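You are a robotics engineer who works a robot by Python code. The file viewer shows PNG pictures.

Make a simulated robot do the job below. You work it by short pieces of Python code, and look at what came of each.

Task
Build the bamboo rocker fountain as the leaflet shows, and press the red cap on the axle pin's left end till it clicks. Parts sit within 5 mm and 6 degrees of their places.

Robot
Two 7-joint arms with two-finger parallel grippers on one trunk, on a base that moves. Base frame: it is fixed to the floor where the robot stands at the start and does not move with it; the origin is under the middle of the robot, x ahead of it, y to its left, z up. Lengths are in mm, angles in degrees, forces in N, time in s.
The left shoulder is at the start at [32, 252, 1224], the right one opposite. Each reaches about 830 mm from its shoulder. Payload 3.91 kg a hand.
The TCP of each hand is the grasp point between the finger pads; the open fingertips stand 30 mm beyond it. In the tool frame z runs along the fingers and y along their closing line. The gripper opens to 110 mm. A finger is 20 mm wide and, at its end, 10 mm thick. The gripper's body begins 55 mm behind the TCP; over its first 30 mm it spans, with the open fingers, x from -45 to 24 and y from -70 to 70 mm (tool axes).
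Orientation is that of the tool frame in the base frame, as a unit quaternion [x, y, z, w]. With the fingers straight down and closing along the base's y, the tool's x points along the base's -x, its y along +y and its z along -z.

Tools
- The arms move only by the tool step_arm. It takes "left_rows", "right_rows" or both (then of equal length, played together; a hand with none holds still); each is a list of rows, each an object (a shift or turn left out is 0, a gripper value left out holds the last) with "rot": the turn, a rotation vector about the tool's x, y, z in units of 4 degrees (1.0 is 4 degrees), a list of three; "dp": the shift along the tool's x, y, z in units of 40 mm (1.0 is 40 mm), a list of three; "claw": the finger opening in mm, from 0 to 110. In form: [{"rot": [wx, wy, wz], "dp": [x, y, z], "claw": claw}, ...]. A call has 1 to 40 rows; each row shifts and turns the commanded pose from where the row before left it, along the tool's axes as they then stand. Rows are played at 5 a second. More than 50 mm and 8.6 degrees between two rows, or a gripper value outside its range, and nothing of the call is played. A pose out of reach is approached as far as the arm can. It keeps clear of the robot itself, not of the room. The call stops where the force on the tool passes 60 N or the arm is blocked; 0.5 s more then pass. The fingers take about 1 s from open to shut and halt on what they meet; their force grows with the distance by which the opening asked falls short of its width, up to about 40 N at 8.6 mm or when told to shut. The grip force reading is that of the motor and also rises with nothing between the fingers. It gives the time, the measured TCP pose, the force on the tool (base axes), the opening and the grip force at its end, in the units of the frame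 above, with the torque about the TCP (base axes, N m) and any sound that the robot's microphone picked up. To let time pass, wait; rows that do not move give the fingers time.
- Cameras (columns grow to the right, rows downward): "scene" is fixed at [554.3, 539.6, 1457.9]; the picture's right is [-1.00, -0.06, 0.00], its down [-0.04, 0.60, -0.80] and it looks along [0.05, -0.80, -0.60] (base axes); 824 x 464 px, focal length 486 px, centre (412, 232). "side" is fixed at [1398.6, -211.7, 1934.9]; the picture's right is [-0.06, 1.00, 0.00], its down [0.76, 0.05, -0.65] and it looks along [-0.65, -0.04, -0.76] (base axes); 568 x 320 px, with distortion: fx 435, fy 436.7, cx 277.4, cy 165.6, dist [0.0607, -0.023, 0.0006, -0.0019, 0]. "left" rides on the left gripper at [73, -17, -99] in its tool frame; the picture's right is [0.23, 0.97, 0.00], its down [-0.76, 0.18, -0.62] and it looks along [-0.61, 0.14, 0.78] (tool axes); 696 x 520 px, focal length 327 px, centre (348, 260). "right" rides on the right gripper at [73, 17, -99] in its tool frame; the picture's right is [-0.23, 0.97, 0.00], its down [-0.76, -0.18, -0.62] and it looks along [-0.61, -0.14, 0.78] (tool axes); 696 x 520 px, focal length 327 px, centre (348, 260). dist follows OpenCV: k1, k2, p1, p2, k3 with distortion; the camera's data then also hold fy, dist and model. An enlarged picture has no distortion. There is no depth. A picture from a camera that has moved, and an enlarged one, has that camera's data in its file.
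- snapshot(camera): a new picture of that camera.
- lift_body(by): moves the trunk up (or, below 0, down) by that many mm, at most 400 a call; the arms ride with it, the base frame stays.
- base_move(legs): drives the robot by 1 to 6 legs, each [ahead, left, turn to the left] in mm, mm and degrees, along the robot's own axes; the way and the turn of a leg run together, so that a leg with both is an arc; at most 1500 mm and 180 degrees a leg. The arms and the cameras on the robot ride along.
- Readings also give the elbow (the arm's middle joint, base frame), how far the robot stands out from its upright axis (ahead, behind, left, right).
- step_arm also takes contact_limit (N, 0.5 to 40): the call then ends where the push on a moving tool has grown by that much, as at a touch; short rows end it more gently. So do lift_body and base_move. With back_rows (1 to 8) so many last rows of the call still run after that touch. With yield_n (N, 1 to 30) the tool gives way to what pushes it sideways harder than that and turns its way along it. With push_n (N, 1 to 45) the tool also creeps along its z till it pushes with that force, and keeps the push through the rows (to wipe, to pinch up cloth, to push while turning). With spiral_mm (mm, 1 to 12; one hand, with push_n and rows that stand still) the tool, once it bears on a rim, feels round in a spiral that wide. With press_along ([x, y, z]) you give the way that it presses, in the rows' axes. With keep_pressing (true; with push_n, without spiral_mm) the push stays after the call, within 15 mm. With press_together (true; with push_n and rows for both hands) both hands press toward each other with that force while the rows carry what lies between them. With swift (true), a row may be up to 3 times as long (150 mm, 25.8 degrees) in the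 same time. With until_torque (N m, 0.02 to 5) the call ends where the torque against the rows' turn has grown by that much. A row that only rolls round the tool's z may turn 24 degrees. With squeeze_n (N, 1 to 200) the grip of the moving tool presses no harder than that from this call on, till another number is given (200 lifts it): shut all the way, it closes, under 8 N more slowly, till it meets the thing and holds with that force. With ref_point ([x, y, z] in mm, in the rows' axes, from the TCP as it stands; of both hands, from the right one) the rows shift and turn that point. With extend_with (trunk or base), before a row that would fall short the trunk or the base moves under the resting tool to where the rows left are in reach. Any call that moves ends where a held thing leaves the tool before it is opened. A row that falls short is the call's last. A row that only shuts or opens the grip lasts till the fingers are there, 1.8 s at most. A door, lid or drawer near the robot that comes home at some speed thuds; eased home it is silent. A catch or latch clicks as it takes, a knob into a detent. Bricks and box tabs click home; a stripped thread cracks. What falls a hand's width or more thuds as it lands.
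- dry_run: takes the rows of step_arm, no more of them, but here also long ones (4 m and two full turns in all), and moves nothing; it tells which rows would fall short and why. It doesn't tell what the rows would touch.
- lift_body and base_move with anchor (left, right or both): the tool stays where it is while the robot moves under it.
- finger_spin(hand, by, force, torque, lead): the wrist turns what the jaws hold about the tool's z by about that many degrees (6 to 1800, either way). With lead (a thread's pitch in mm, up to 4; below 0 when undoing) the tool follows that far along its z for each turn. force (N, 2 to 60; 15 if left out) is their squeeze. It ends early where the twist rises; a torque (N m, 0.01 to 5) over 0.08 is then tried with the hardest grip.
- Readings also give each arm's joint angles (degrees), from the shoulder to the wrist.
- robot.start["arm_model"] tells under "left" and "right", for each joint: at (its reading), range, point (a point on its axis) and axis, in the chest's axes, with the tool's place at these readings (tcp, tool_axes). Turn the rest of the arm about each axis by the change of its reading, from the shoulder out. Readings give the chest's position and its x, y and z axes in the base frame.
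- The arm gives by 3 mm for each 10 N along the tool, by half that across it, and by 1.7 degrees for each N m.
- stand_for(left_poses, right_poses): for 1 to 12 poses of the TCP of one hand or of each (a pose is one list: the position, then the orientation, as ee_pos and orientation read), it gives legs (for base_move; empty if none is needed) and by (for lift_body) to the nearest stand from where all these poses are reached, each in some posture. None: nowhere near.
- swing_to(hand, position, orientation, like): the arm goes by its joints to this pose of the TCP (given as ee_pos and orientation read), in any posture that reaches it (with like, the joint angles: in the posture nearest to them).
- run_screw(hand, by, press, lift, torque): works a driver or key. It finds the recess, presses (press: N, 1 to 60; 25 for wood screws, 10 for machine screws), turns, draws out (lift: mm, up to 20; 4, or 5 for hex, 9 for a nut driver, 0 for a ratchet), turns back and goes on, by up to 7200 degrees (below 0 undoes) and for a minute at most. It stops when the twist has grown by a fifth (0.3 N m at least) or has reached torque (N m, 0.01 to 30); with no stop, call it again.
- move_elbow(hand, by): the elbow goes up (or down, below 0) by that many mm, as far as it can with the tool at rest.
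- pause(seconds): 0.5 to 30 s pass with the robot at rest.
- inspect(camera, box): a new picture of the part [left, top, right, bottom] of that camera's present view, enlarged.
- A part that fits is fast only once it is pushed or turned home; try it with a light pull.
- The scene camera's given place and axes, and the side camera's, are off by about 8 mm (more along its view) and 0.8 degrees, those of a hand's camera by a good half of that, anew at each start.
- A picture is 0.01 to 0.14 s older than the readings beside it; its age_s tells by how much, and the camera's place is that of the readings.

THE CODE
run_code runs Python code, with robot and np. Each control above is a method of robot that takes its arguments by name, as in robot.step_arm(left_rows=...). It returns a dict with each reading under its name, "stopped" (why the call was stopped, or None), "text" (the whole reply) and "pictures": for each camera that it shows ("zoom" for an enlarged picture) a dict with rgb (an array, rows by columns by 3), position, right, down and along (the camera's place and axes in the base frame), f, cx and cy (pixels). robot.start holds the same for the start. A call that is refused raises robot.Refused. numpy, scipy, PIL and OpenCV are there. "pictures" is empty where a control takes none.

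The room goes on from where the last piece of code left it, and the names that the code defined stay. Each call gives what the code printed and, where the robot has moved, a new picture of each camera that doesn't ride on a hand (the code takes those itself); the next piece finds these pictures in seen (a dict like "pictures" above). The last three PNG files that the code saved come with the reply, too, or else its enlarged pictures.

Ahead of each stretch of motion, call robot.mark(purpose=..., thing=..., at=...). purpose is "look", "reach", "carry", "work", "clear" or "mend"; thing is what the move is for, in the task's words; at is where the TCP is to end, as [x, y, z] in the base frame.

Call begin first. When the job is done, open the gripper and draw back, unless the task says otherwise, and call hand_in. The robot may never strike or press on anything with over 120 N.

Request:
begin()

```text
The code runs in /workdir/runs/start0.
time: 0.0
left_ee_pos: [431.7, -6.3, 1086.6]
left_orientation: [-0.001, 1.0, 0.0, 0.0]
left_wrist_force: [0.2, 0.0, -0.2]
left_ft_torque: [0.03, 0.02, -0.02]
left_grip_width: 109.9
left_grip_force: 0.0
left_joint angles: [120.8, 11.7, -99.2, 94.3, -75.5, 83.0, -99.4]
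left_elbow: [353.5, 290.3, 1307.0]
right_ee_pos: [261.5, -345.2, 1103.7]
right_orientation: [0.0, 1.0, 0.0, 0.0]
right_wrist_force: [0.3, -0.8, 0.1]
right_ft_torque: [-0.01, 0.02, -0.02]
right_grip_width: 109.9
right_grip_force: 0.1
right_joint angles: [13.0, 97.0, 16.7, 143.8, -74.4, 92.6, -124.7]
right_elbow: [64.5, -582.1, 1272.0]
trunk travel left (down, up): [-478.0, 36.0]
robot x, y, heading: [-0.8, 1.2, 0.0]
stands out: [477.0, 280.0, 351.0, 653.0]
chest position: [12.4, -0.2, 1230.4]
chest axes: [[0.9633, 0.0, -0.2683], [0.0, 1.0, 0.0], [0.2683, 0.0, 0.9633]]
at 0 s; pictures: scene, side
```

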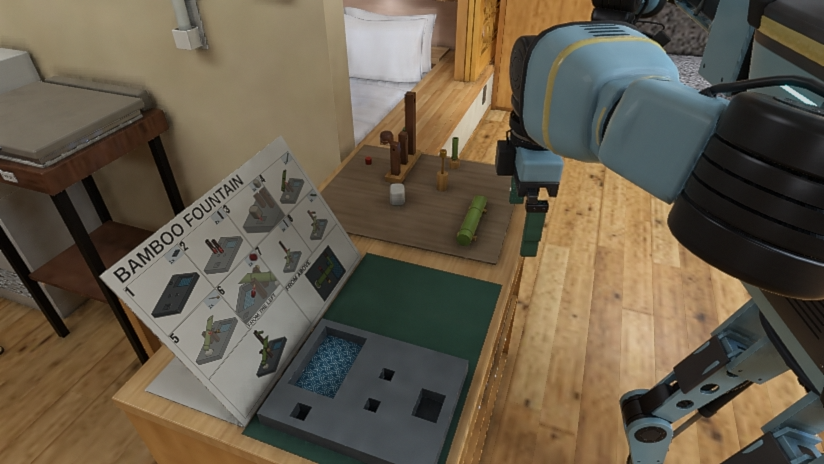

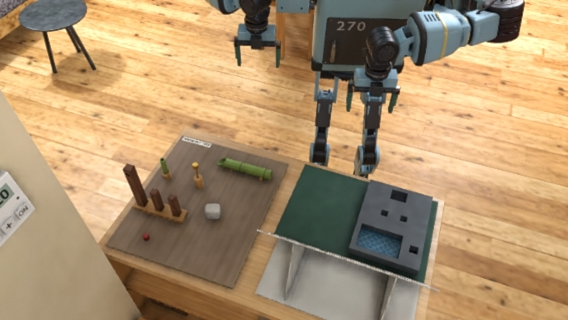

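```python
from PIL import Image
import os
print(robot.start.keys())
def save(p,name):
    Image.fromarray(np.asarray(p['rgb']).astype(np.uint8)).save(name)
r=robot.inspect(camera='scene',box=[95,130,375,430])
print(r['text']); print({k:v for k,v in r['pictures']['zoom'].items() if k!='rgb'}); print(r['pictures']['zoom']['rgb'].shape)
save(r['pictures']['zoom'],'a.png')
for c in ['left','right']:
    r=robot.snapshot(camera=c); save(r['pictures'][c],c+'.png')
print(robot.start['arm_model'])
```

```text
dict_keys(['stopped', 'text', 'time', 'left_ee_pos', 'left_orientation', 'left_wrist_force', 'left_ft_torque', 'left_grip_width', 'left_grip_force', 'left_joint angles', 'left_elbow', 'right_ee_pos', 'right_orientation', 'right_wrist_force', 'right_ft_torque', 'right_grip_width', 'right_grip_force', 'right_joint angles', 'right_elbow', 'trunk travel left (down, up)', 'robot x, y, heading', 'stands out', 'chest position', 'chest axes', 'pictures', 'arm_model'])
1.55 times; it has an f, cx and cy of its own
{'position': array([ 554.3,  539.6, 1457.9]), 'right': array([-0.9979, -0.0649,  0.    ]), 'down': array([-0.0392,  0.6026, -0.797 ]), 'along': array([ 0.0517, -0.7954, -0.6039]), 'f': 751.1, 'cx': 637.2, 'cy': 157.8, 'age_s': 0.026}
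(464, 824, 3)
{'left': {'at': [120.76, 11.68, -99.24, 94.32, -75.54, 83.0, -99.38], 'range': [[-66.0, 170.0], [-23.0, 147.0], [-147.0, 147.0], [2.0, 144.0], [-164.0, 164.0], [-115.0, 115.0], [-172.0, 172.0]], 'point': [[20.0, 182.0, 0.0], [20.0, 252.0, 0.0], [104.0, 272.2, 50.0], [307.7, 290.4, 165.6], [352.1, 198.0, 173.3], [391.7, -6.6, 158.0], [406.5, -6.6, 105.0]], 'axis': [[0.0, -1.0, 0.0], [-0.5115, 0.0, 0.8593], [-0.8415, -0.2024, -0.5009], [0.4769, 0.1573, -0.8648], [-0.1897, 0.9791, 0.0734], [0.9501, 0.1642, 0.2652], [-0.2688, 0.0002, 0.9632]], 'slides': [False, False, False, False, False, False, False], 'tcp': [442.8, -6.6, -25.0], 'tool_axes': [[-0.9632, -0.0013, -0.2688], [-0.0012, 1.0, -0.0005], [0.2688, -0.0002, -0.9632]]}, 'right': {'at': [13.03, 96.96, 16.75, 143.81, -74.36, 92.65, -124.66], 'range': [[-66.0, 170.0], [-23.0, 147.0], [-147.0, 147.0], [2.0, 144.0], [-164.0, 164.0], [-115.0, 115.0], [-172.0, 172.0]], 'point': [[20.0, -182.0, 0.0], [20.0, -252.0, 0.0], [17.3, -351.1, 11.8], [37.0, -581.3, 54.1], [110.1, -517.3, 87.5], [221.8, -345.6, 128.6], [236.5, -345.6, 75.6]], 'axis': [[0.0, -1.0, 0.0], [-0.9743, 0.0, -0.2254], [-0.0273, -0.9926, 0.1181], [-0.495, 0.1161, 0.8611], [0.5348, 0.8218, 0.1967], [-0.7929, 0.5685, -0.2194], [0.2671, 0.0006, -0.9637]], 'slides': [False, False, False, False, False, False, False], 'tcp': [272.6, -345.5, -54.5], 'tool_axes': [[-0.9637, -0.0002, -0.2671], [-0.0004, 1.0, 0.0005], [0.2671, 0.0006, -0.9637]]}}
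at 0 s; pictures: a.png, left.png, right.png
```

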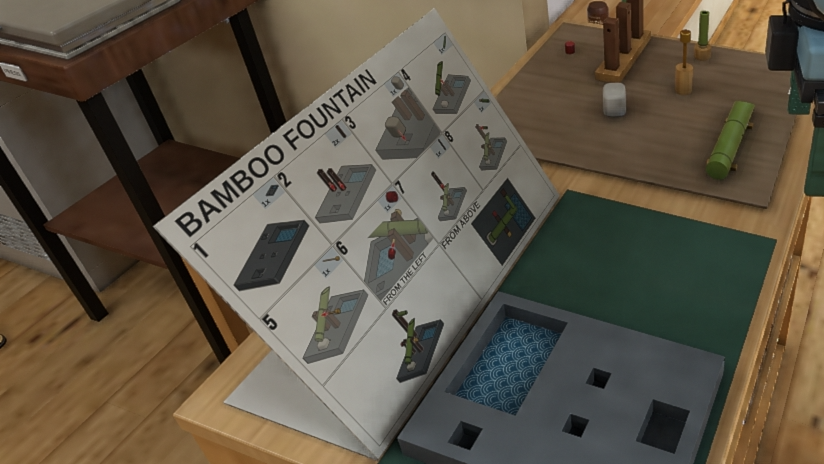

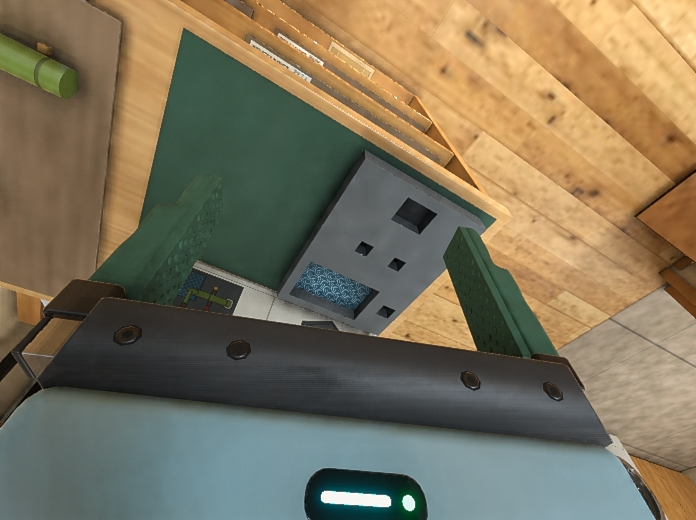

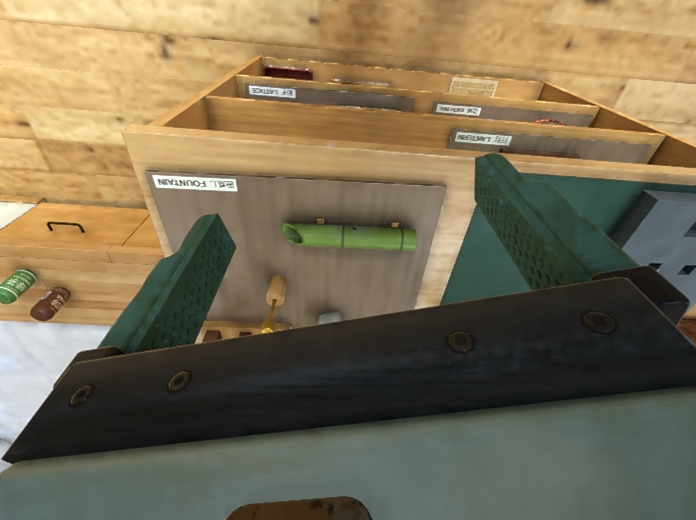

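```python
import cv2
def stitch(cam,box,S=6):
    # returns a virtual picture with f*S
    base=robot.start['pictures'][cam]
    l,t,r_,b=box
    H,W=base['rgb'].shape[:2]
    tw,th=W/S,H/S
    out=np.zeros((int((b-t)*S),int((r_-l)*S),3),np.uint8)
    f=base['f']*S; cx=(base['cx']-l)*S; cy=(base['cy']-t)*S
    y=t
    while y<b:
        x=l
        while x<r_:
            x0=min(x,W-tw); y0=min(y,H-th)
            z=robot.inspect(camera=cam,box=[x0,y0,x0+tw,y0+th])['pictures']['zoom']
            s=f/z['f']
            M=np.array([[s,0,cx-s*z['cx']],[0,s,cy-s*z['cy']]])
            w=cv2.warpAffine(z['rgb'],M,(out.shape[1],out.shape[0]))
            m=cv2.warpAffine(np.full(z['rgb'].shape[:2],255,np.uint8),M,(out.shape[1],out.shape[0]))==255
            out[m]=w[m]
            x+=tw-4
        y+=th-4
    d=dict(z); d.update(rgb=out,f=f,cx=cx,cy=cy)
    return d
LF=stitch('scene',[95,130,375,430])
src=(np.array([[101,275],[282,135],[364,256],[245,427]])-[95,130])*6
dst=np.array([[0,0],[2000,0],[2000,1400],[0,1400]])
Hm=cv2.getPerspectiveTransform(src.astype(np.float32),dst.astype(np.float32))
leaf=cv2.warpPerspective(LF['rgb'],Hm,(2000,1400),flags=cv2.INTER_CUBIC)
Image.fromarray(leaf).save('leaf.png')
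```

```text
at 0 s; pictures: leaf.png
```

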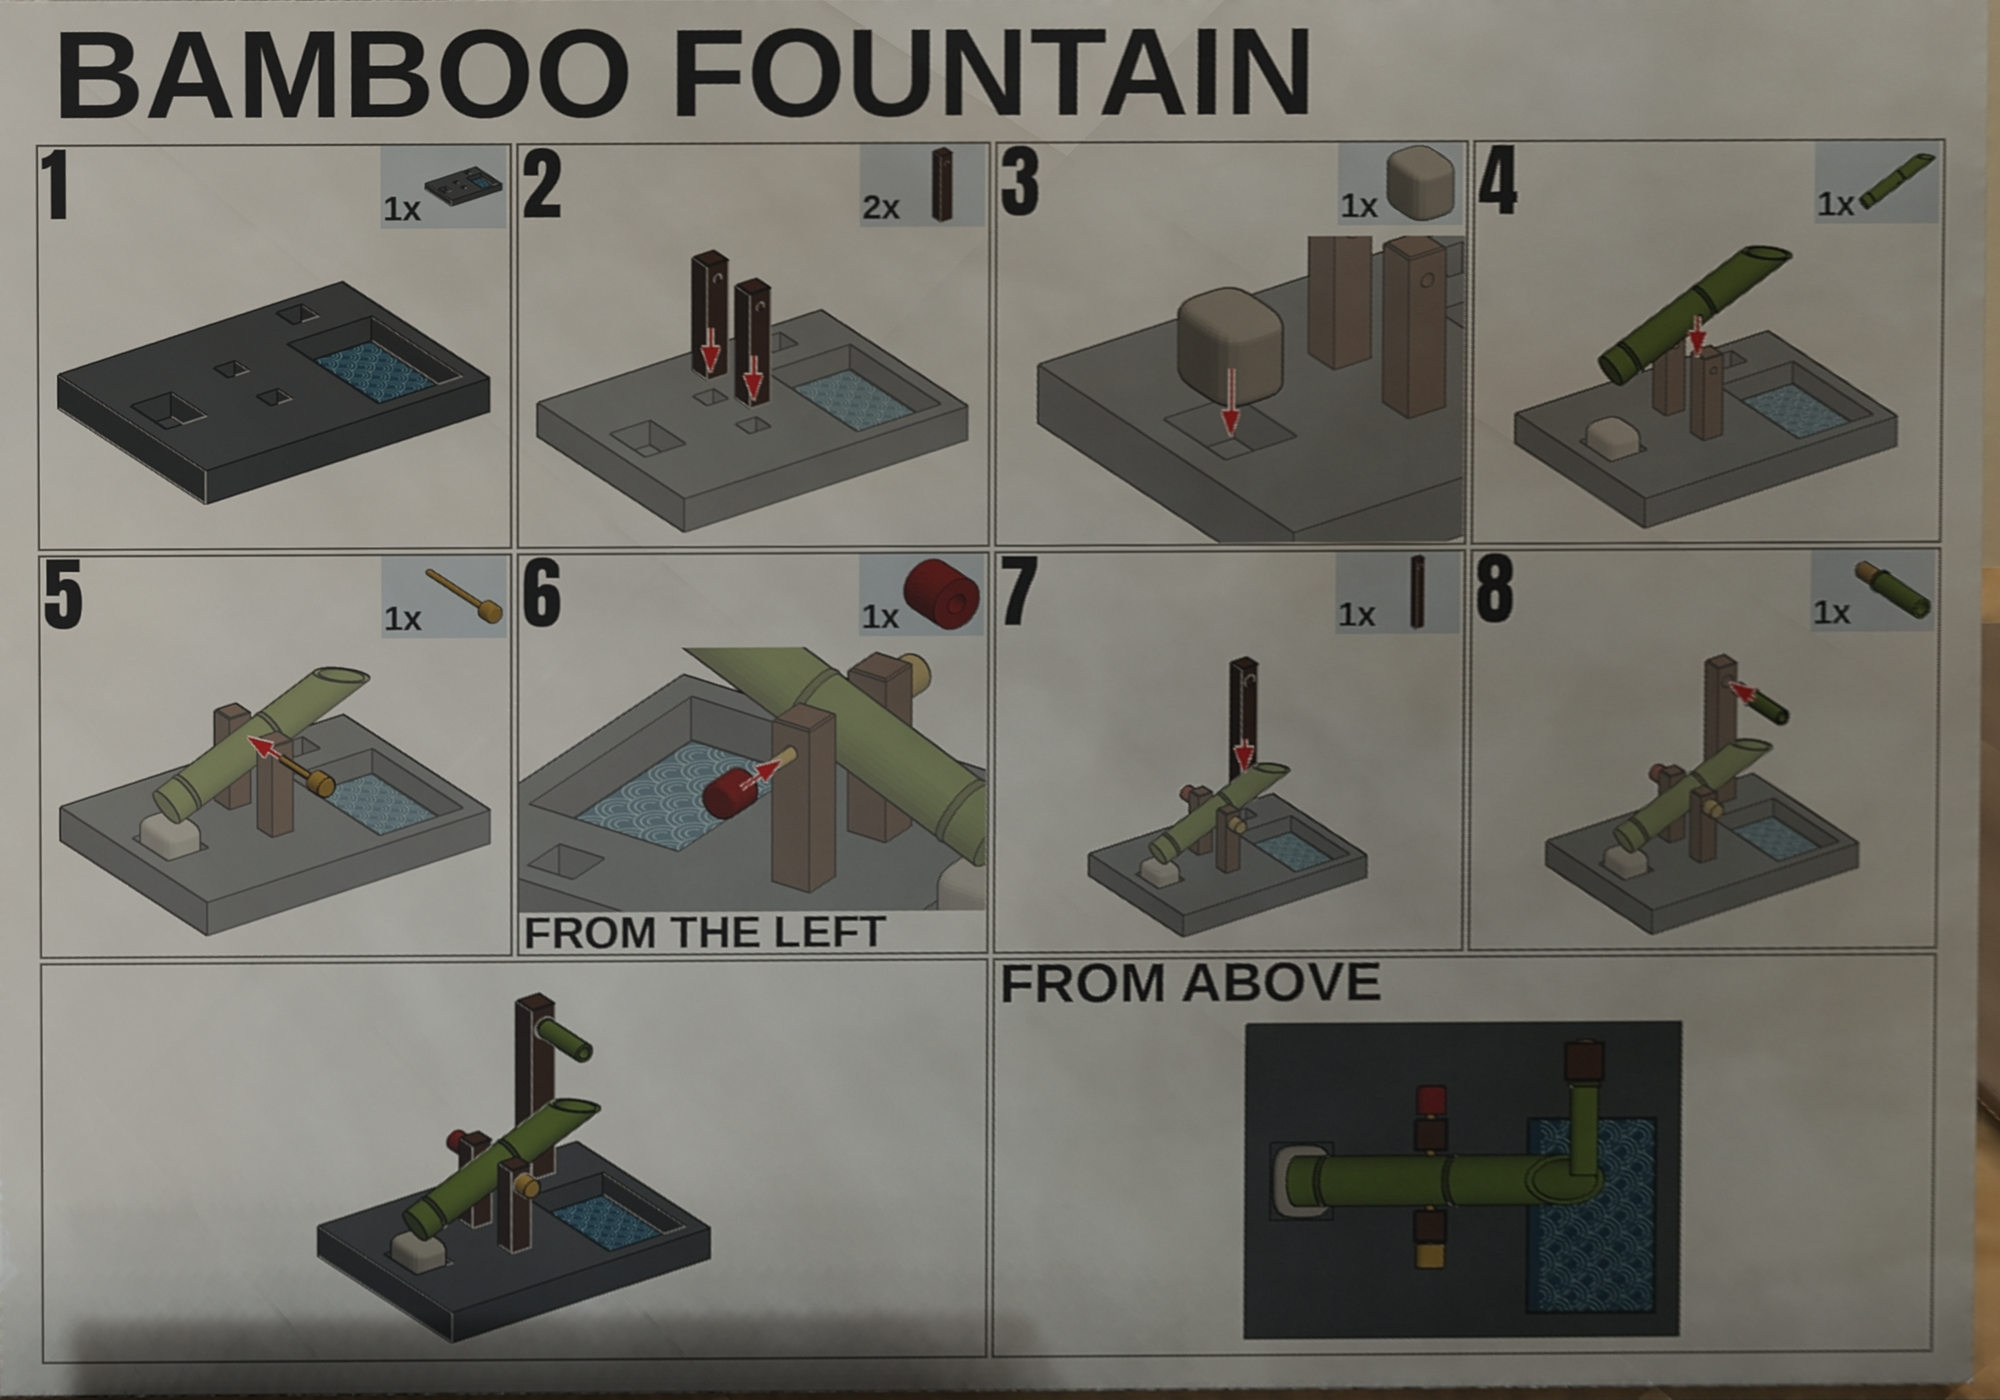

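```python
ST=stitch('scene',[350,80,500,260]); save(ST,'st.png')
SB=stitch('scene',[240,305,480,464]); save(SB,'sb.png')
print(robot.start['pictures']['side'].keys())
z=robot.inspect(camera='side',box=[110,140,290,260])['pictures']['zoom']; save(z,'z.png'); print({k:v for k,v in z.items() if k!='rgb'})
```

```text
dict_keys(['position', 'right', 'down', 'along', 'f', 'cx', 'cy', 'fy', 'dist', 'model', 'age_s', 'rgb'])
{'position': array([1398.6, -211.7, 1934.9]), 'right': array([-0.0605,  0.9982,  0.    ]), 'down': array([ 0.7598,  0.046 , -0.6486]), 'along': array([-0.6474, -0.0392, -0.7611]), 'f': 1163.6, 'cx': 488.6, 'cy': 68.2, 'age_s': 0.028}
at 0 s; pictures: st.png, sb.png, z.png
```

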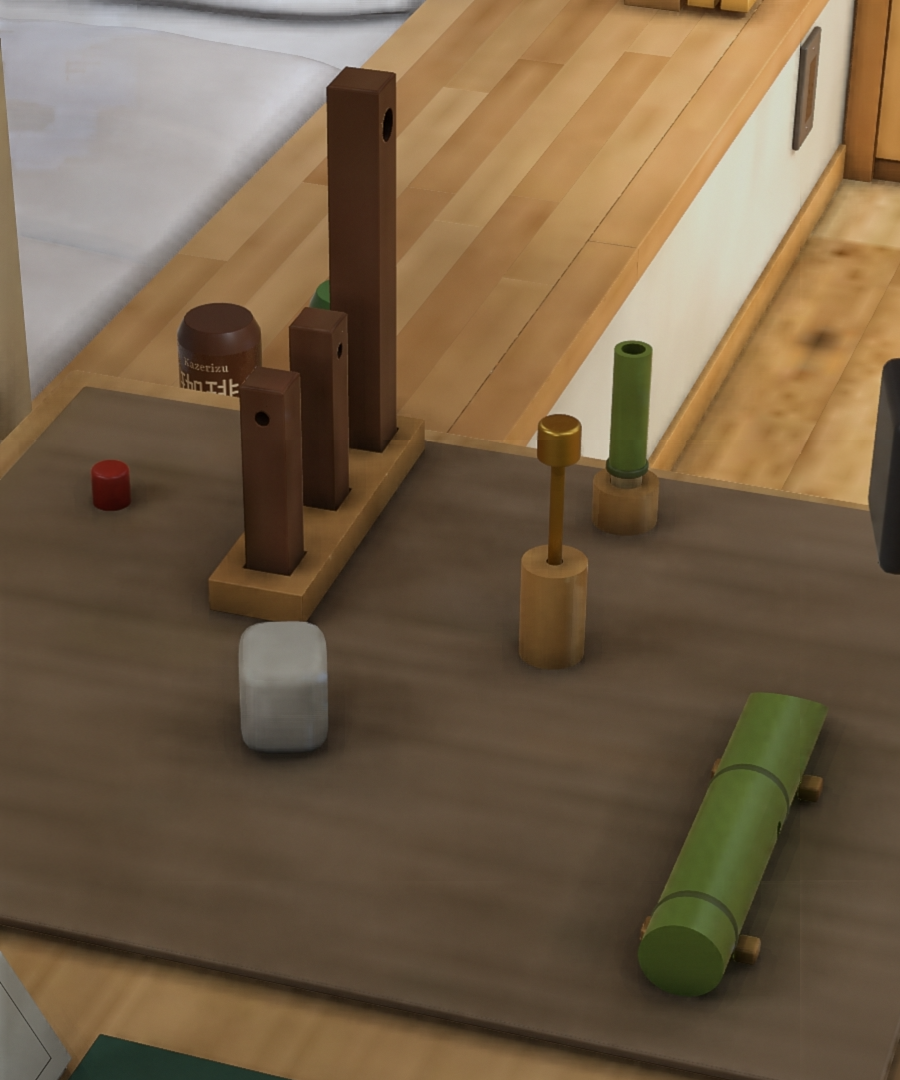

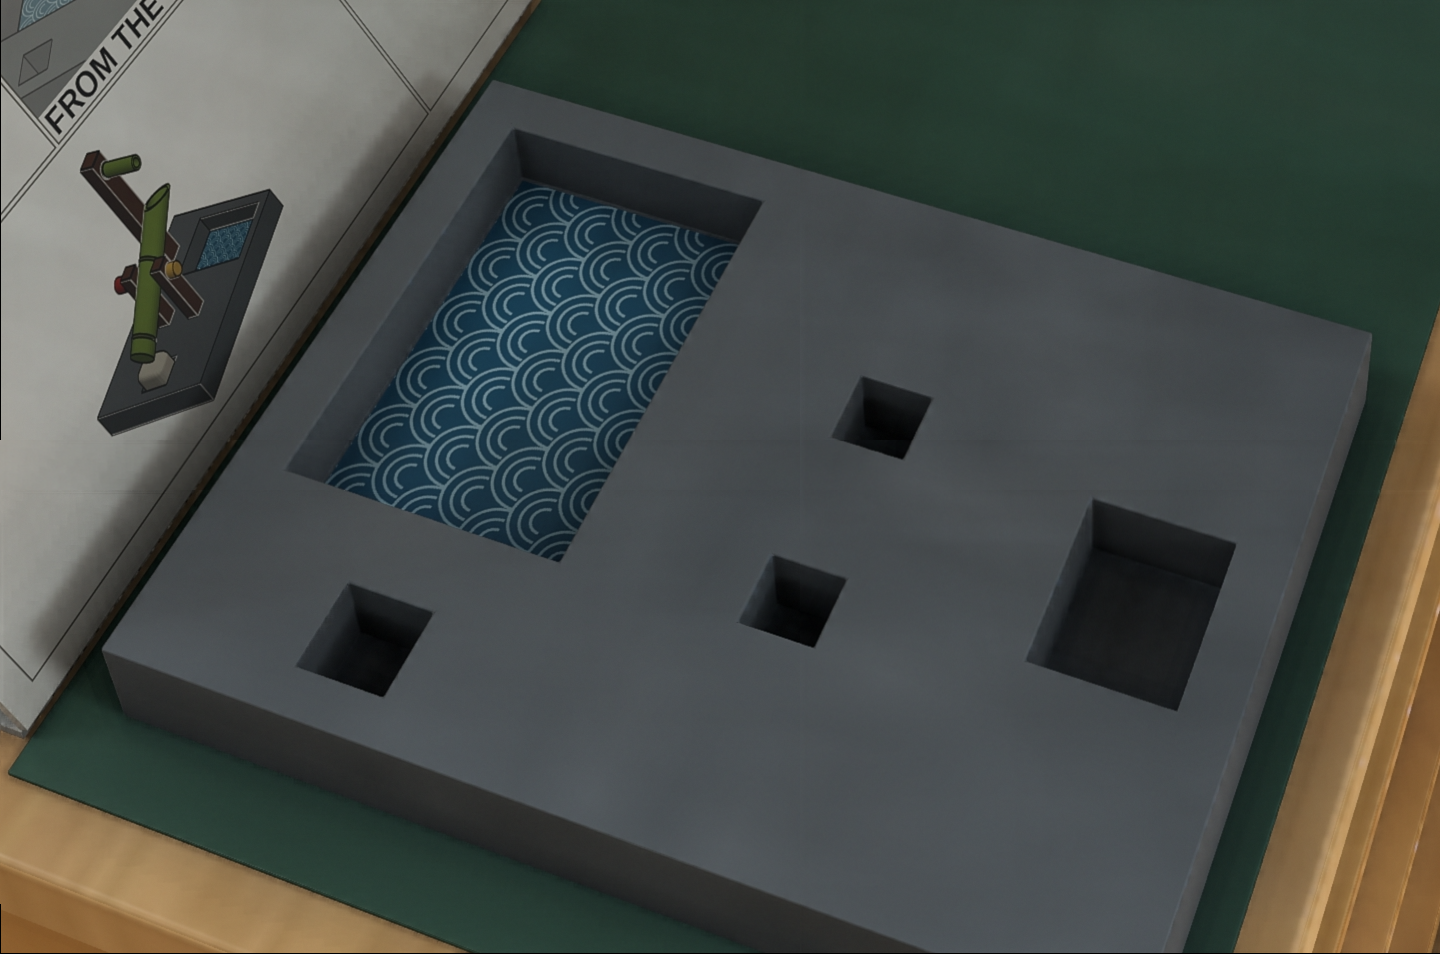

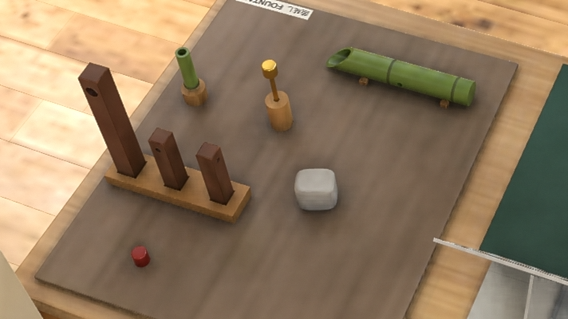

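```python
def stitch(cam,box,S=6):
    base=robot.start['pictures'].get(cam) or robot.snapshot(camera=cam)['pictures'][cam]
    l,t,r_,b=box
    H,W=base['rgb'].shape[:2]
    tw,th=W/S,H/S
    out=np.zeros((int((b-t)*S),int((r_-l)*S),3),np.uint8)
    f=base['f']*S; cx=(base['cx']-l)*S; cy=(base['cy']-t)*S
    y=t-1
    while True:
        x=l-1
        while True:
            x0=max(0,min(x,W-tw)); y0=max(0,min(y,H-th))
            z=robot.inspect(camera=cam,box=[x0,y0,x0+tw,y0+th])['pictures']['zoom']
            s=f/z['f']
            M=np.array([[s,0,cx-s*z['cx']],[0,s,cy-s*z['cy']]])
            w=cv2.warpAffine(z['rgb'],M,(out.shape[1],out.shape[0]))
            m=cv2.warpAffine(np.full(z['rgb'].shape[:2],255,np.uint8),M,(out.shape[1],out.shape[0]))==255
            out[m]=w[m]
            if x+tw>=r_: break
            x+=tw-5
        if y+th>=b: break
        y+=th-5
    d=dict(z); d.update(rgb=out,f=f,cx=cx,cy=cy)
    return d
DT=stitch('side',[100,130,295,292]); save(DT,'dt.png')
DB=stitch('side',[270,160,450,290]); save(DB,'db.png')
```

```text
at 0 s; pictures: dt.png, db.png
```

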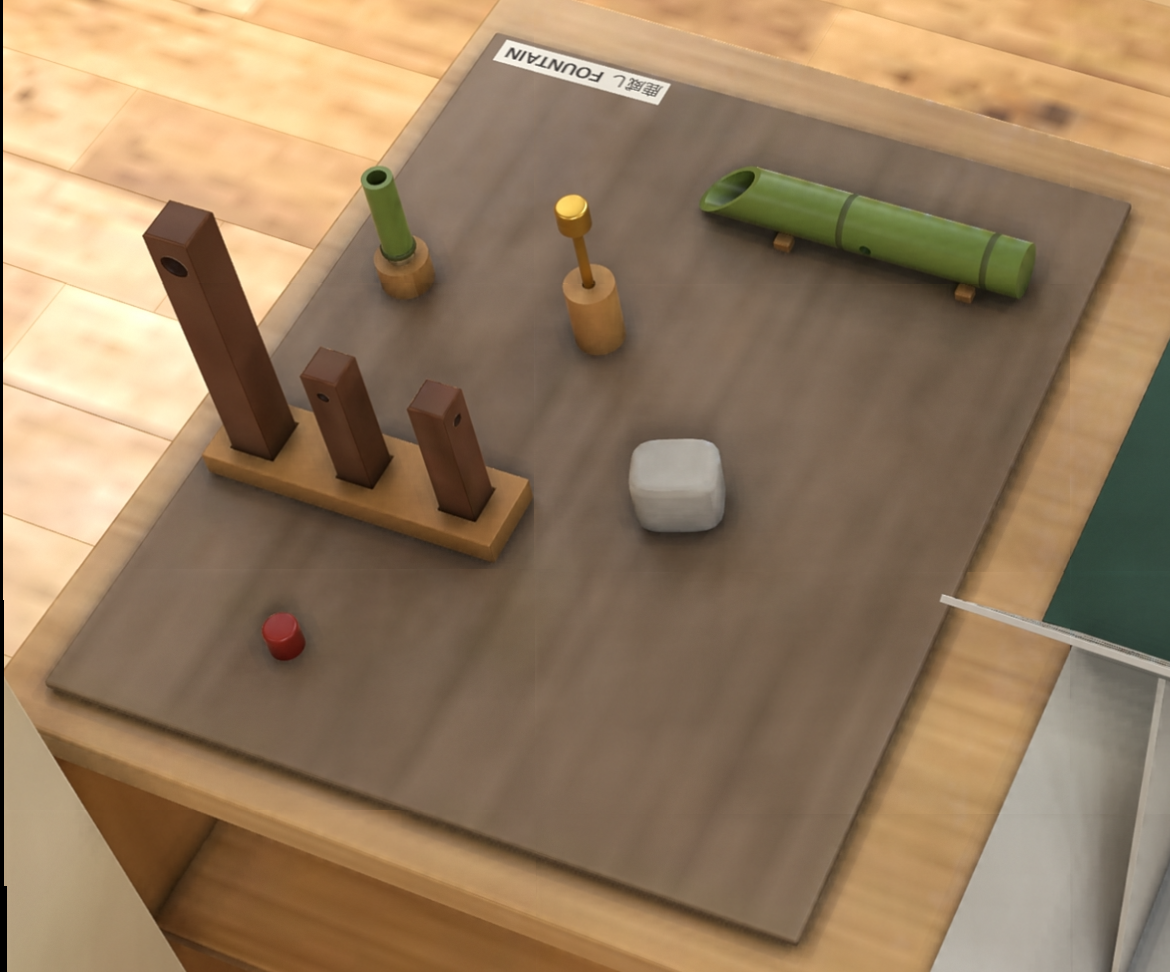

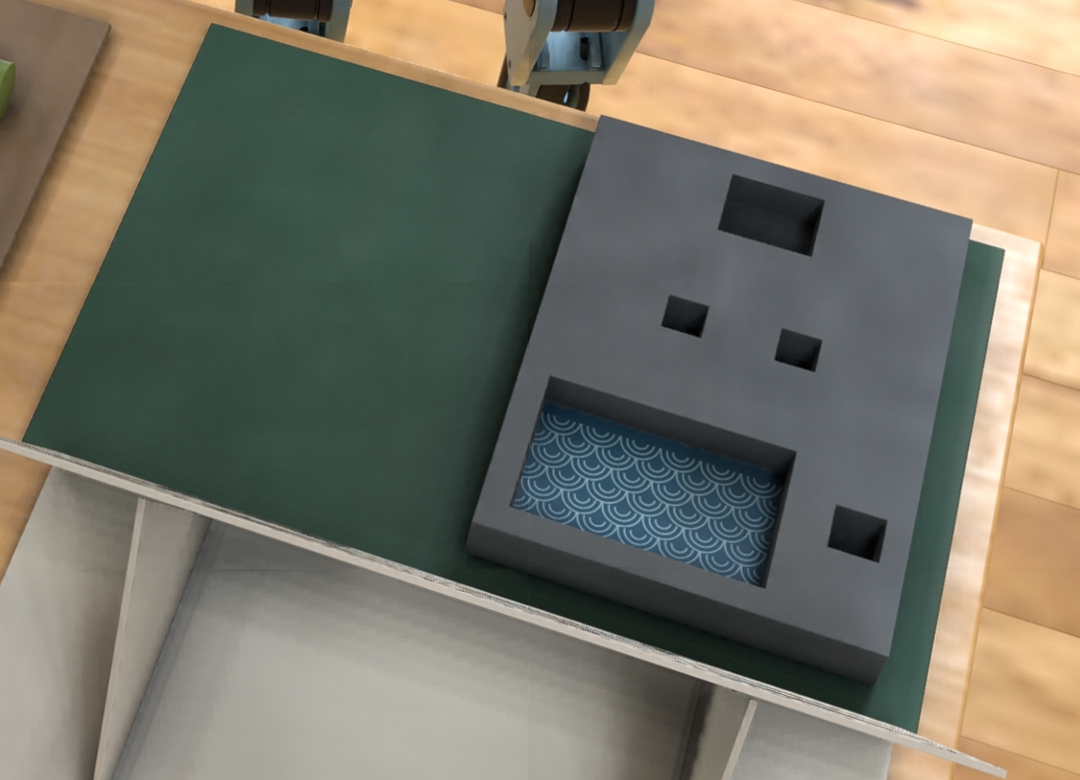

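```python
L0=stitch('left',[0,0,520,345],S=3); save(L0,'l0.png')
R0=stitch('right',[110,110,696,345],S=3); save(R0,'r0.png')
for d in (L0,R0): print({k:v for k,v in d.items() if k!='rgb'})
```

```text
{'position': array([ 359.1,  -24. , 1185.5]), 'right': array([-2.295e-01,  9.733e-01, -8.000e-04]), 'down': array([0.7613, 0.18  , 0.6229]), 'along': array([ 0.6065,  0.1423, -0.7822]), 'f': 979.8000000000001, 'cx': 1044.0, 'cy': 780.0, 'age_s': 0.03}
{'position': array([ 185.9, -328.9, 1203.3]), 'right': array([ 2.265e-01,  9.740e-01, -6.000e-04]), 'down': array([ 0.7622, -0.1768,  0.6228]), 'along': array([ 0.6065, -0.1415, -0.7824]), 'f': 979.8000000000001, 'cx': 714.0, 'cy': 450.0, 'age_s': 0.019}
at 0 s; pictures: l0.png, r0.png
```

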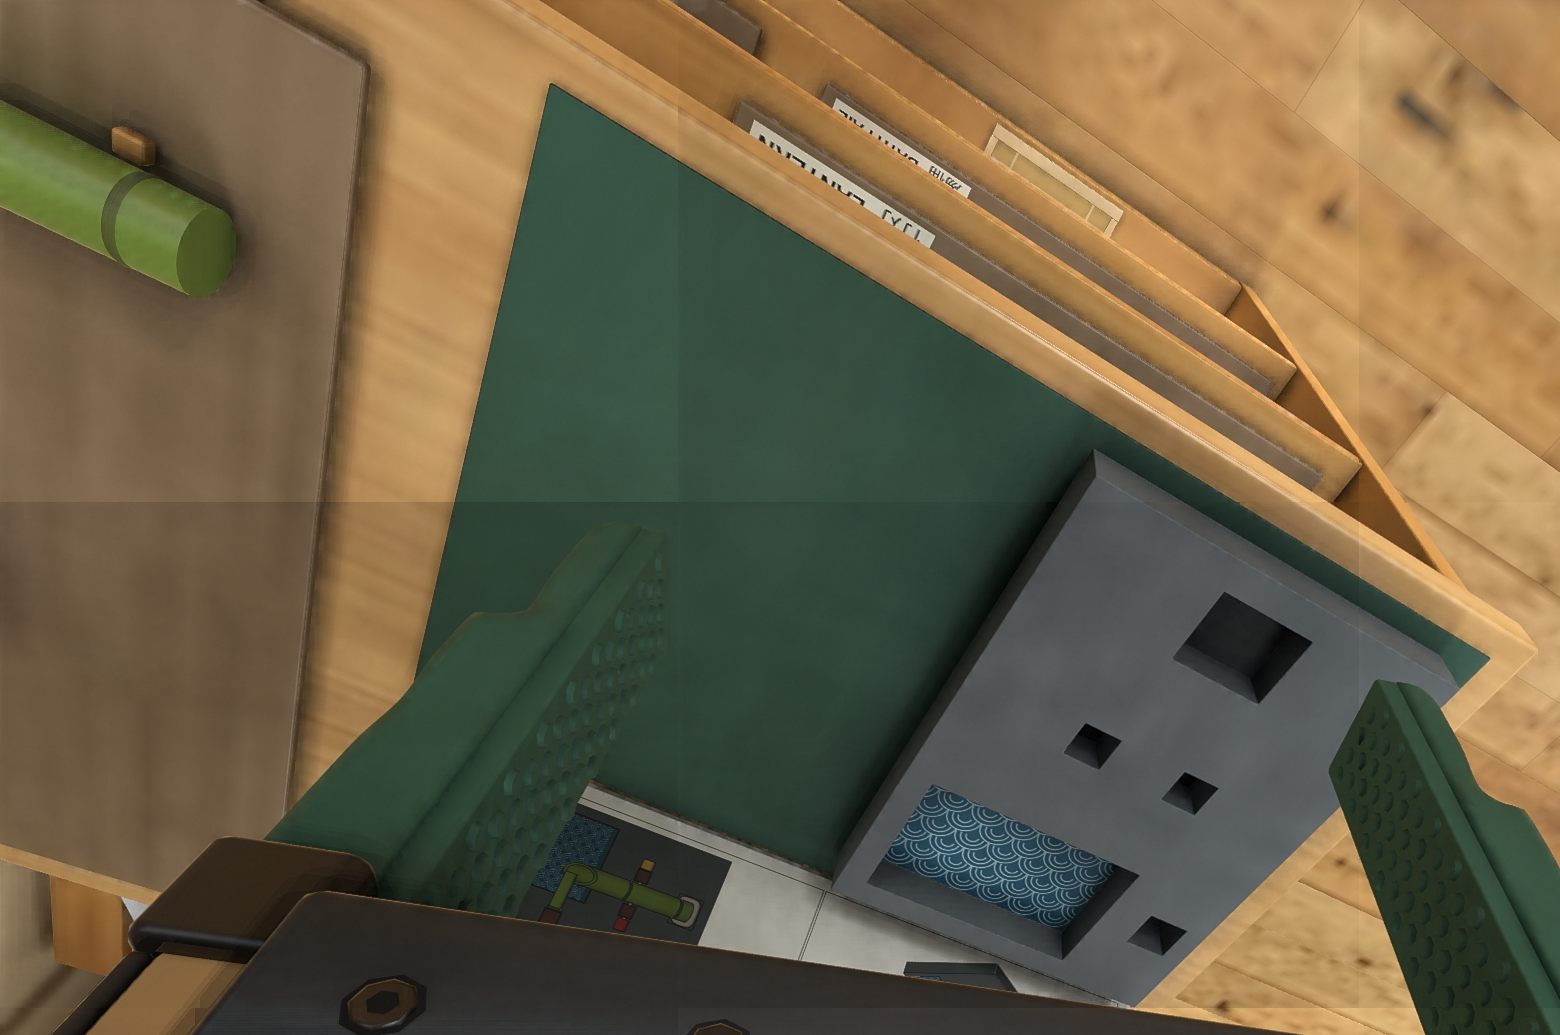

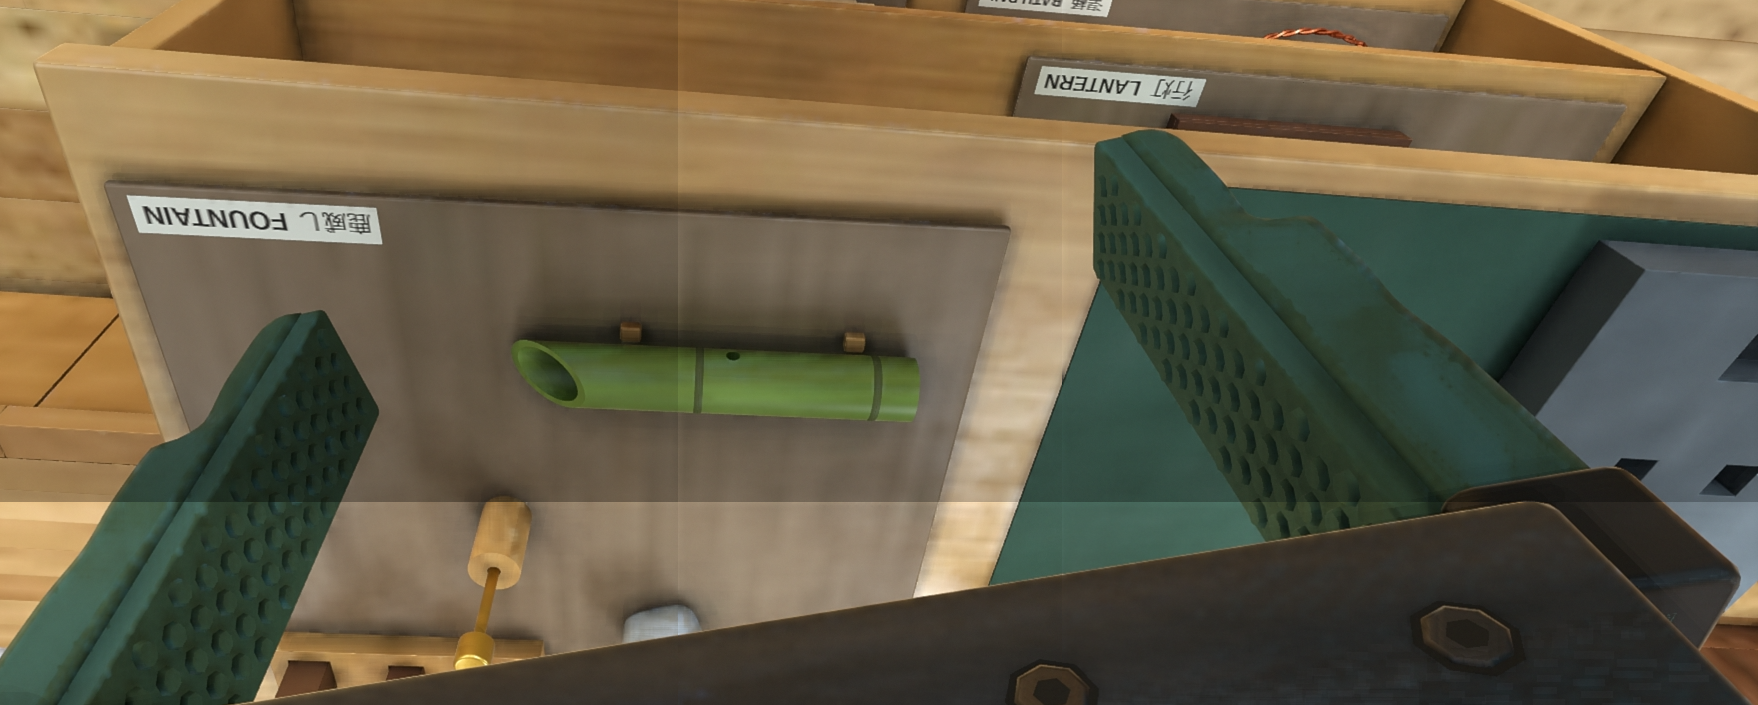

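```python
from scipy.spatial.transform import Rotation as Rot
from scipy.optimize import least_squares
np.set_printoptions(precision=2,suppress=True,linewidth=160)
VIEWS={}
def addview(name,pic,cam,state=None):
    st=state or robot.start
    v=dict(pic=pic,cam=cam,obs={})
    Rc=np.array([pic['right'],pic['down'],pic['along']]).T
    U,_,Vt=np.linalg.svd(Rc); v['R']=U@Vt; v['p']=np.array(pic['position'],float)
    VIEWS[name]=v; return v
def refine(pic,uv,w=5):
    g=cv2.cvtColor(pic['rgb'],cv2.COLOR_RGB2GRAY).astype(np.float32)
    c=np.array([[uv]],np.float32)
    cv2.cornerSubPix(g,c,(w,w),(-1,-1),(3,40,0.01))
    c=c[0,0]
    return c if np.linalg.norm(c-uv)<2.5 else np.array(uv,float)
def obs(name,d,ref=True):
    v=VIEWS[name]
    for k,uv in d.items(): v['obs'][k]=refine(v['pic'],uv) if ref else np.array(uv,float)
def quad(n,nr,nl,fl,fr):
    return {n+'_'+k:p for k,p in zip(['nr','nl','fl','fr'],[nr,nl,fl,fr]) if p is not None}
addview('SB',SB,'scene');addview('ST',ST,'scene');addview('DB',DB,'side');addview('DT',DT,'side');addview('L0',L0,'left');addview('R0',R0,'right')
obs('DB',{**quad('B',(601,115),(972,219),(889,657),(472,522)),**quad('S',(733,175),(824,199),(812,255),(718,230)),**quad('HR',(668,295),(709,305),(702,337),(661,326)),**quad('HL',(781,328),(822,339),(816,372),(775,360)),**quad('HT',(836,505),(887,520),(880,562),(828,546)),**quad('P',(550,376),(796,451),(765,587),(511,506)),**quad('M',(211,24),(1005,250),None,None)})
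obs('SB',{**quad('B',(1372,333),None,(103,651),(493,80)),**quad('S',(1236,543),(1177,711),(1026,661),(1094,498)),**quad('HR',(933,398),(903,460),(832,437),(862,376)),**quad('HL',(847,578),(814,647),(739,622),(775,555)),**quad('HT',(434,611),(384,697),(296,666),(350,583)),**quad('P',(763,201),(559,562),(286,469),(514,128))})
obs('L0',{**quad('B',(1095,477),None,None,None),**quad('S',(1225,592),(1312,642),(1259,703),(1173,658)),**quad('HR',(1087,723),(1122,741),(1098,768),(1064,751)),**quad('HL',(1184,772),(1218,790),(1196,814),(1162,797)),**quad('HT',(1153,916),(1187,932),(1163,955),(1128,940)),**quad('P',(932,785),(1139,875),(1063,959),(868,883)),**quad('M',(551,84),(1490,657),None,None),'T_nl':(365,66)})
obs('R0',{'T_nr':(106,183),'T_nl':(1008,229),**quad('Lb',(126,195),(377,208),(382,244),(138,233)),'B_nr':(1645,270)})
obs('DT',{**quad('T',(497,34),(1131,204),None,(47,684)),**quad('Lb',(506,40),(670,84),(658,105),(493,60))})
obs('ST',{'T_fr':(85,387)})
obs('DT',{'pin_top':(571,207),'spout_top':(376,177),'cap_top':(281,628),'pinhold':(588,284),**quad('PT',(169,200),(214,212),(188,248),(143,235)),**quad('P2',(320,347),(357,357),(337,385),(301,374)),**quad('P1',(427,379),(463,389),(444,419),(407,408)),'P1hole':(457,419.5),'rhole_f':(865,250.5)},ref=False)
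obs('ST',{'pin_top':(559.5,425),'spout_top':(633,348.5),'cap_top':(110.5,469),'pinhold':(554.5,561),**quad('PT',(396,72),(380,91),(327,86),(346,67)),**quad('P2',(347,312),(332,331),(289,326),(305,307)),**quad('P1',(300,372),(283,392),(240,386),(258,366)),'P1hole':(262,418),'rhole_n':(779,828)},ref=False)
obs('R0',{'pinhold':(493,571),'rhole_n':(733,356)},ref=False)
CAMS=['scene','side','left','right']
CORR={c:np.zeros(6) for c in CAMS}
def campose(v,corr=None):
    c=(corr or CORR)[v['cam']]
    R=v['R']@Rot.from_rotvec(np.radians(c[3:])).as_matrix()
    p=v['p']+v['R']@c[:3]
    return R,p
def proj(v,X,corr=None):
    if isinstance(v,str): v=VIEWS[v]
    R,p=campose(v,corr); q=(np.asarray(X,float)-p)@R; pic=v['pic']
    return np.stack([pic['f']*q[...,0]/q[...,2]+pic['cx'],pic['f']*q[...,1]/q[...,2]+pic['cy']],-1)
def ray(v,uv):
    if isinstance(v,str): v=VIEWS[v]
    R,p=campose(v); pic=v['pic']
    d=R@np.array([(uv[0]-pic['cx'])/pic['f'],(uv[1]-pic['cy'])/pic['f'],1]); return p,d/np.linalg.norm(d)
def onz(v,uv,z):
    p,d=ray(v,uv); return p+d*(z-p[2])/d[2]
def tri(lst):
    A=np.zeros((3,3));b=np.zeros(3)
    for v,uv in lst:
        p,d=ray(v,uv); M=np.eye(3)-np.outer(d,d); A+=M;b+=M@p
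    return np.linalg.solve(A,b)
PTS={}
def bundle(extra=None,verbose=True):
    names=sorted({k for v in VIEWS.values() for k in v['obs']})
    names=[k for k in names if sum(k in v['obs'] for v in VIEWS.values())>=2]
    X0=[tri([(v,v['obs'][k]) for v in VIEWS.values() if k in v['obs']]) for k in names]
    idx={k:i for i,k in enumerate(names)}
    planar=[[idx[k] for k in names if k.split('_')[0] in g and '_' in k] for g in (('B','S','HR','HL','HT','P'),('T','Lb'),('M',))]
    def res(x,det=False):
        corr={c:x[6*i:6*i+6] for i,c in enumerate(CAMS)}; X=x[24:].reshape(-1,3); r=[];D={}
        for n,v in VIEWS.items():
            ks=[k for k in v['obs'] if k in idx]
            if not ks: continue
            e=proj(v,X[[idx[k] for k in ks]],corr)-np.array([v['obs'][k] for k in ks])
            D[n]=(ks,e); r.append(e.ravel()/v.get('sig',1.0))
        for c in CAMS:
            s=np.array([5,5,8,.5,.5,.5])*(1 if c in('scene','side') else .55)
            r.append(corr[c]/s)
        for g in planar:
            if g: r.append((X[g,2]-X[g,2].mean())/0.2)
        if extra: r.append(extra(corr,{k:X[i] for k,i in idx.items()}))
        return D if det else np.concatenate(r)
    x0=np.concatenate([CORR[c] for c in CAMS]+X0)
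    s=least_squares(res,x0,loss='soft_l1',f_scale=2,x_scale='jac')
    for i,c in enumerate(CAMS): CORR[c]=s.x[6*i:6*i+6]
    for k,i in idx.items(): PTS[k]=s.x[24+3*i:27+3*i]
    if verbose:
        for c in CAMS: print(c,CORR[c])
        for n,(ks,e) in res(s.x,True).items():
            m=np.linalg.norm(e,axis=1); print(n,'rms',round(float(np.sqrt((m**2).mean())),2),'worst',ks[m.argmax()],round(float(m.max()),1))
    return s
s=bundle()
for k in PTS: print(k,PTS[k])
```

```text
scene [-1.24 -1.34 -0.65 -0.31  0.44  0.77]
side [-0.1   2.29 -0.66 -0.32 -0.35  0.01]
left [ 1.3  -3.52 -7.69 -0.14  0.14  0.1 ]
right [ 0.46  2.62  5.26 -0.12  0.12  0.1 ]
SB rms 0.28 worst B_fr 0.7
ST rms 0.54 worst T_fr 1.1
DB rms 0.45 worst B_fr 1.2
DT rms 0.74 worst T_nr 1.9
L0 rms 0.33 worst P_nr 0.5
R0 rms 0.77 worst T_nr 1.7
B_fl [810.53 142.16 806.56]
B_fr [751.19 -50.03 806.64]
B_nr [492.42  31.07 806.64]
HL_fl [653.9  126.94 806.66]
HL_fr [647.55 107.41 806.62]
HL_nl [634.32 133.11 806.67]
HL_nr [628.14 113.53 806.65]
HR_fl [636.58  71.25 806.62]
HR_fr [630.34  51.7  806.65]
HR_nl [617.    77.46 806.65]
HR_nr [610.76  57.78 806.61]
HT_fl [761.62 144.04 806.67]
HT_fr [754.07 120.46 806.64]
HT_nl [738.14 151.35 806.66]
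HT_nr [730.76 127.9  806.65]
Lb_fl [ 361.84 -528.34  781.22]
Lb_fr [ 330.63 -635.47  781.23]
Lb_nl [ 344.35 -523.26  781.23]
Lb_nr [ 312.82 -630.28  781.23]
M_nl [548.53 248.71 775.78]
M_nr [ 412.9  -183.62  775.78]
P1_fl [ 671.11 -570.02  886.66]
P1_fr [ 665.14 -590.01  885.98]
P1_nl [ 652.52 -564.53  886.98]
P1_nr [ 646.83 -584.12  886.33]
P1hole [ 661.85 -567.96  873.02]
P2_fl [ 654.34 -627.53  886.77]
P2_fr [ 648.63 -647.23  886.49]
P2_nl [ 635.57 -622.22  886.84]
P2_nr [ 630.14 -642.57  886.18]
PT_fl [ 640.05 -684.17  973.25]
PT_fr [ 633.08 -708.24  972.59]
PT_nl [ 616.86 -678.05  973.51]
PT_nr [ 610.76 -701.96  972.98]
P_fl [778.59  88.14 806.59]
P_fr [741.17 -31.33 806.59]
P_nl [701.85 112.1  806.66]
P_nr [664.48  -7.1  806.66]
S_fl [581.69 134.22 806.63]
S_fr [566.73  87.   806.61]
S_nl [544.34 145.88 806.63]
S_nr [529.59  98.71 806.65]
T_fr [ 770.71 -770.38  781.2 ]
T_nl [ 421.65 -241.83  781.13]
T_nr [ 306.67 -636.96  781.08]
cap_top [ 742.   -654.06  799.08]
pin_top [ 536.23 -531.27  891.72]
pinhold [ 536.32 -531.72  827.31]
rhole_n [ 448.69 -379.26  800.29]
spout_top [ 502.68 -647.59  868.82]
at 0 s; pictures: none, as the robot has not moved
```

```python
yaw=np.arctan2(*(PTS['B_fr']-PTS['B_nr'])[[1,0]]); print(np.degrees(yaw))
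U=np.array([np.cos(yaw),np.sin(yaw),0]);V=np.array([-np.sin(yaw),np.cos(yaw),0]);Z=np.array([0,0,1.])
TB=np.array([U,V,Z]).T
def uv(p): return np.asarray(p)@TB
def W(u,v,z): return TB@np.array([u,v,z],float)
for g in ['HR','HL','HT','S','P1','P2','PT']:
    q=np.array([uv(PTS[g+'_'+k]) for k in ['nr','nl','fl','fr']]); print(g,q.mean(0),'du',(q[2,0]+q[3,0]-q[0,0]-q[1,0])/2,'dv',(q[1,1]+q[2,1]-q[0,1]-q[3,1])/2, 'yaw',np.degrees(np.arctan2(q[2,1]+q[3,1]-q[0,1]-q[1,1],q[2,0]+q[3,0]-q[0,0]-q[1,0])))
for k in ['B_nr','B_fl','M_nr','M_nl','T_nr','T_nl','T_fr','cap_top','pin_top','spout_top','rhole_n','P1hole']: print(k,uv(PTS[k]))
addview('LF',LF,'scene')
print('leaf top R',uv(tri([('LF',(np.array([282,135])-[95,130])*6),('DT',(942,598))])))
print('leaf top L',uv(tri([('LF',(np.array([101,275])-[95,130])*6),('DB',(1003,770))])))
print('leaf bot',uv(onz('SB',(28,735),776)))
print('stone',uv(tri([('ST',(283,648)),('DT',(676,462))])))
print('rocker tail',uv(tri([('ST',(681,959)),('L0',(205,252))])))
def Q(R): return list(Rot.from_matrix(R).as_quat())
def frame(z,x):
    z=np.array(z,float);z/=np.linalg.norm(z);x=np.array(x,float);x=x-z*(x@z);x/=np.linalg.norm(x)
    return np.array([x,np.cross(z,x),z]).T
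def pose(p,R): return [float(a) for a in list(p)+Q(R)]
Rd=frame(-Z,-U)
def sf(l=None,r=None):
    kw={}
    if l: kw['left_poses']=l
    if r: kw['right_poses']=r
    try:
        o=robot.stand_for(**kw); return o['text']
    except robot.Refused as e: return 'REF '+str(e)
print(sf(r=[pose(W(801,-353,890),Rd)]))
print(sf(r=[pose(W(801,-353,890),Rd),pose(W(576,248,890),Rd)]))
print(sf(r=[pose(W(801,-353,890),Rd),pose(W(802,-414,890),Rd),pose(W(576,306,890),Rd)]))
print(sf(l=[pose(W(903,-402,820),Rd)]))
print(sf(l=[pose(W(576,306,890),Rd)]))
```

```text
-17.402216880314562
HR [575.82 248.12 806.63] du 20.51953421573944 dv 20.58252927430395 yaw -0.03291105155092968
HL [575.67 306.45 806.65] du 20.440055893738474 dv 20.534304740810853 yaw -0.09509496511190557
HT [671.34 352.87 806.66] du 24.52699323606015 dv 24.667344805353252 yaw -0.08168996193562882
S [495.33 277.29 806.63] du 39.04035416450117 dv 49.47723654293134 yaw -0.018692447019277764
P1 [ 801.36 -353.69  886.49] du 19.306463872348843 dv 20.632315203674096 yaw 0.26211432905413695
P2 [ 802.66 -413.77  886.57] du 19.26750032035693 dv 20.778189368213702 yaw 2.4288455127394584
PT [ 803.86 -474.4   973.08] du 23.56454521821007 dv 24.84719334821699 yaw 2.1683962452340353
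B_nr [460.58 176.92 806.64]
B_fl [730.91 378.07 806.56]
M_nr [448.91 -51.72 775.78]
M_nl [449.04 401.38 775.78]
T_nr [ 483.13 -516.09  781.08]
T_nl [ 474.67 -104.65  781.13]
T_fr [ 965.84 -504.62  781.2 ]
cap_top [ 903.66 -402.2   799.08]
pin_top [ 670.58 -346.58  891.72]
spout_top [ 673.35 -467.61  868.82]
rhole_n [ 541.58 -227.71  800.29]
P1hole [ 801.42 -344.02  873.02]
leaf top R [ 902.58  -32.21 1040.62]
leaf top L [ 901.26  390.14 1042.29]
leaf bot [751.86 390.48 776.  ]
stone [ 756.26 -251.55  822.54]
rocker tail [ 555.86 -138.05  798.92]
legs: [[75.0, -150.0, 0.0], [0.0, 0.0, 15.0]]
by: -100.0
legs: [[75.0, -75.0, 0.0], [0.0, 0.0, 30.0]]
by: -100.0
legs: [[150.0, 0.0, 0.0], [0.0, 0.0, 30.0]]
by: -100.0
legs: [[300.0, -975.0, 0.0]]
by: 0.0
legs: [[75.0, 0.0, 0.0]]
by: -100.0
at 0 s; pictures: scene, side
```

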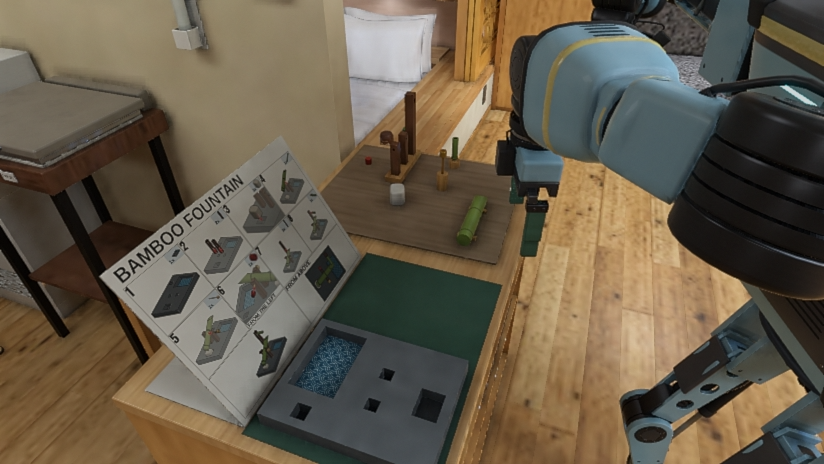

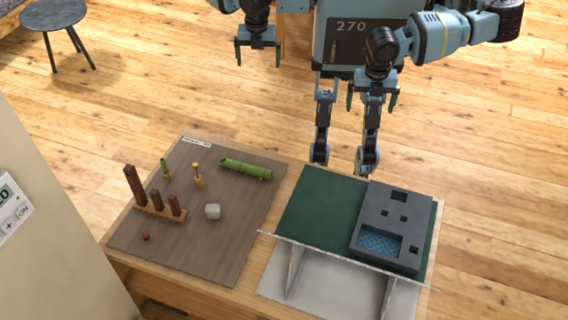

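```python
A=stitch('side',[190,0,540,200],S=3); save(A,'a.png')
B=stitch('scene',[440,0,824,464],S=2); save(B,'b.png')
addview('A',A,'side'); addview('Bv',B,'scene')
```

```text
at 0 s; pictures: a.png, b.png
```

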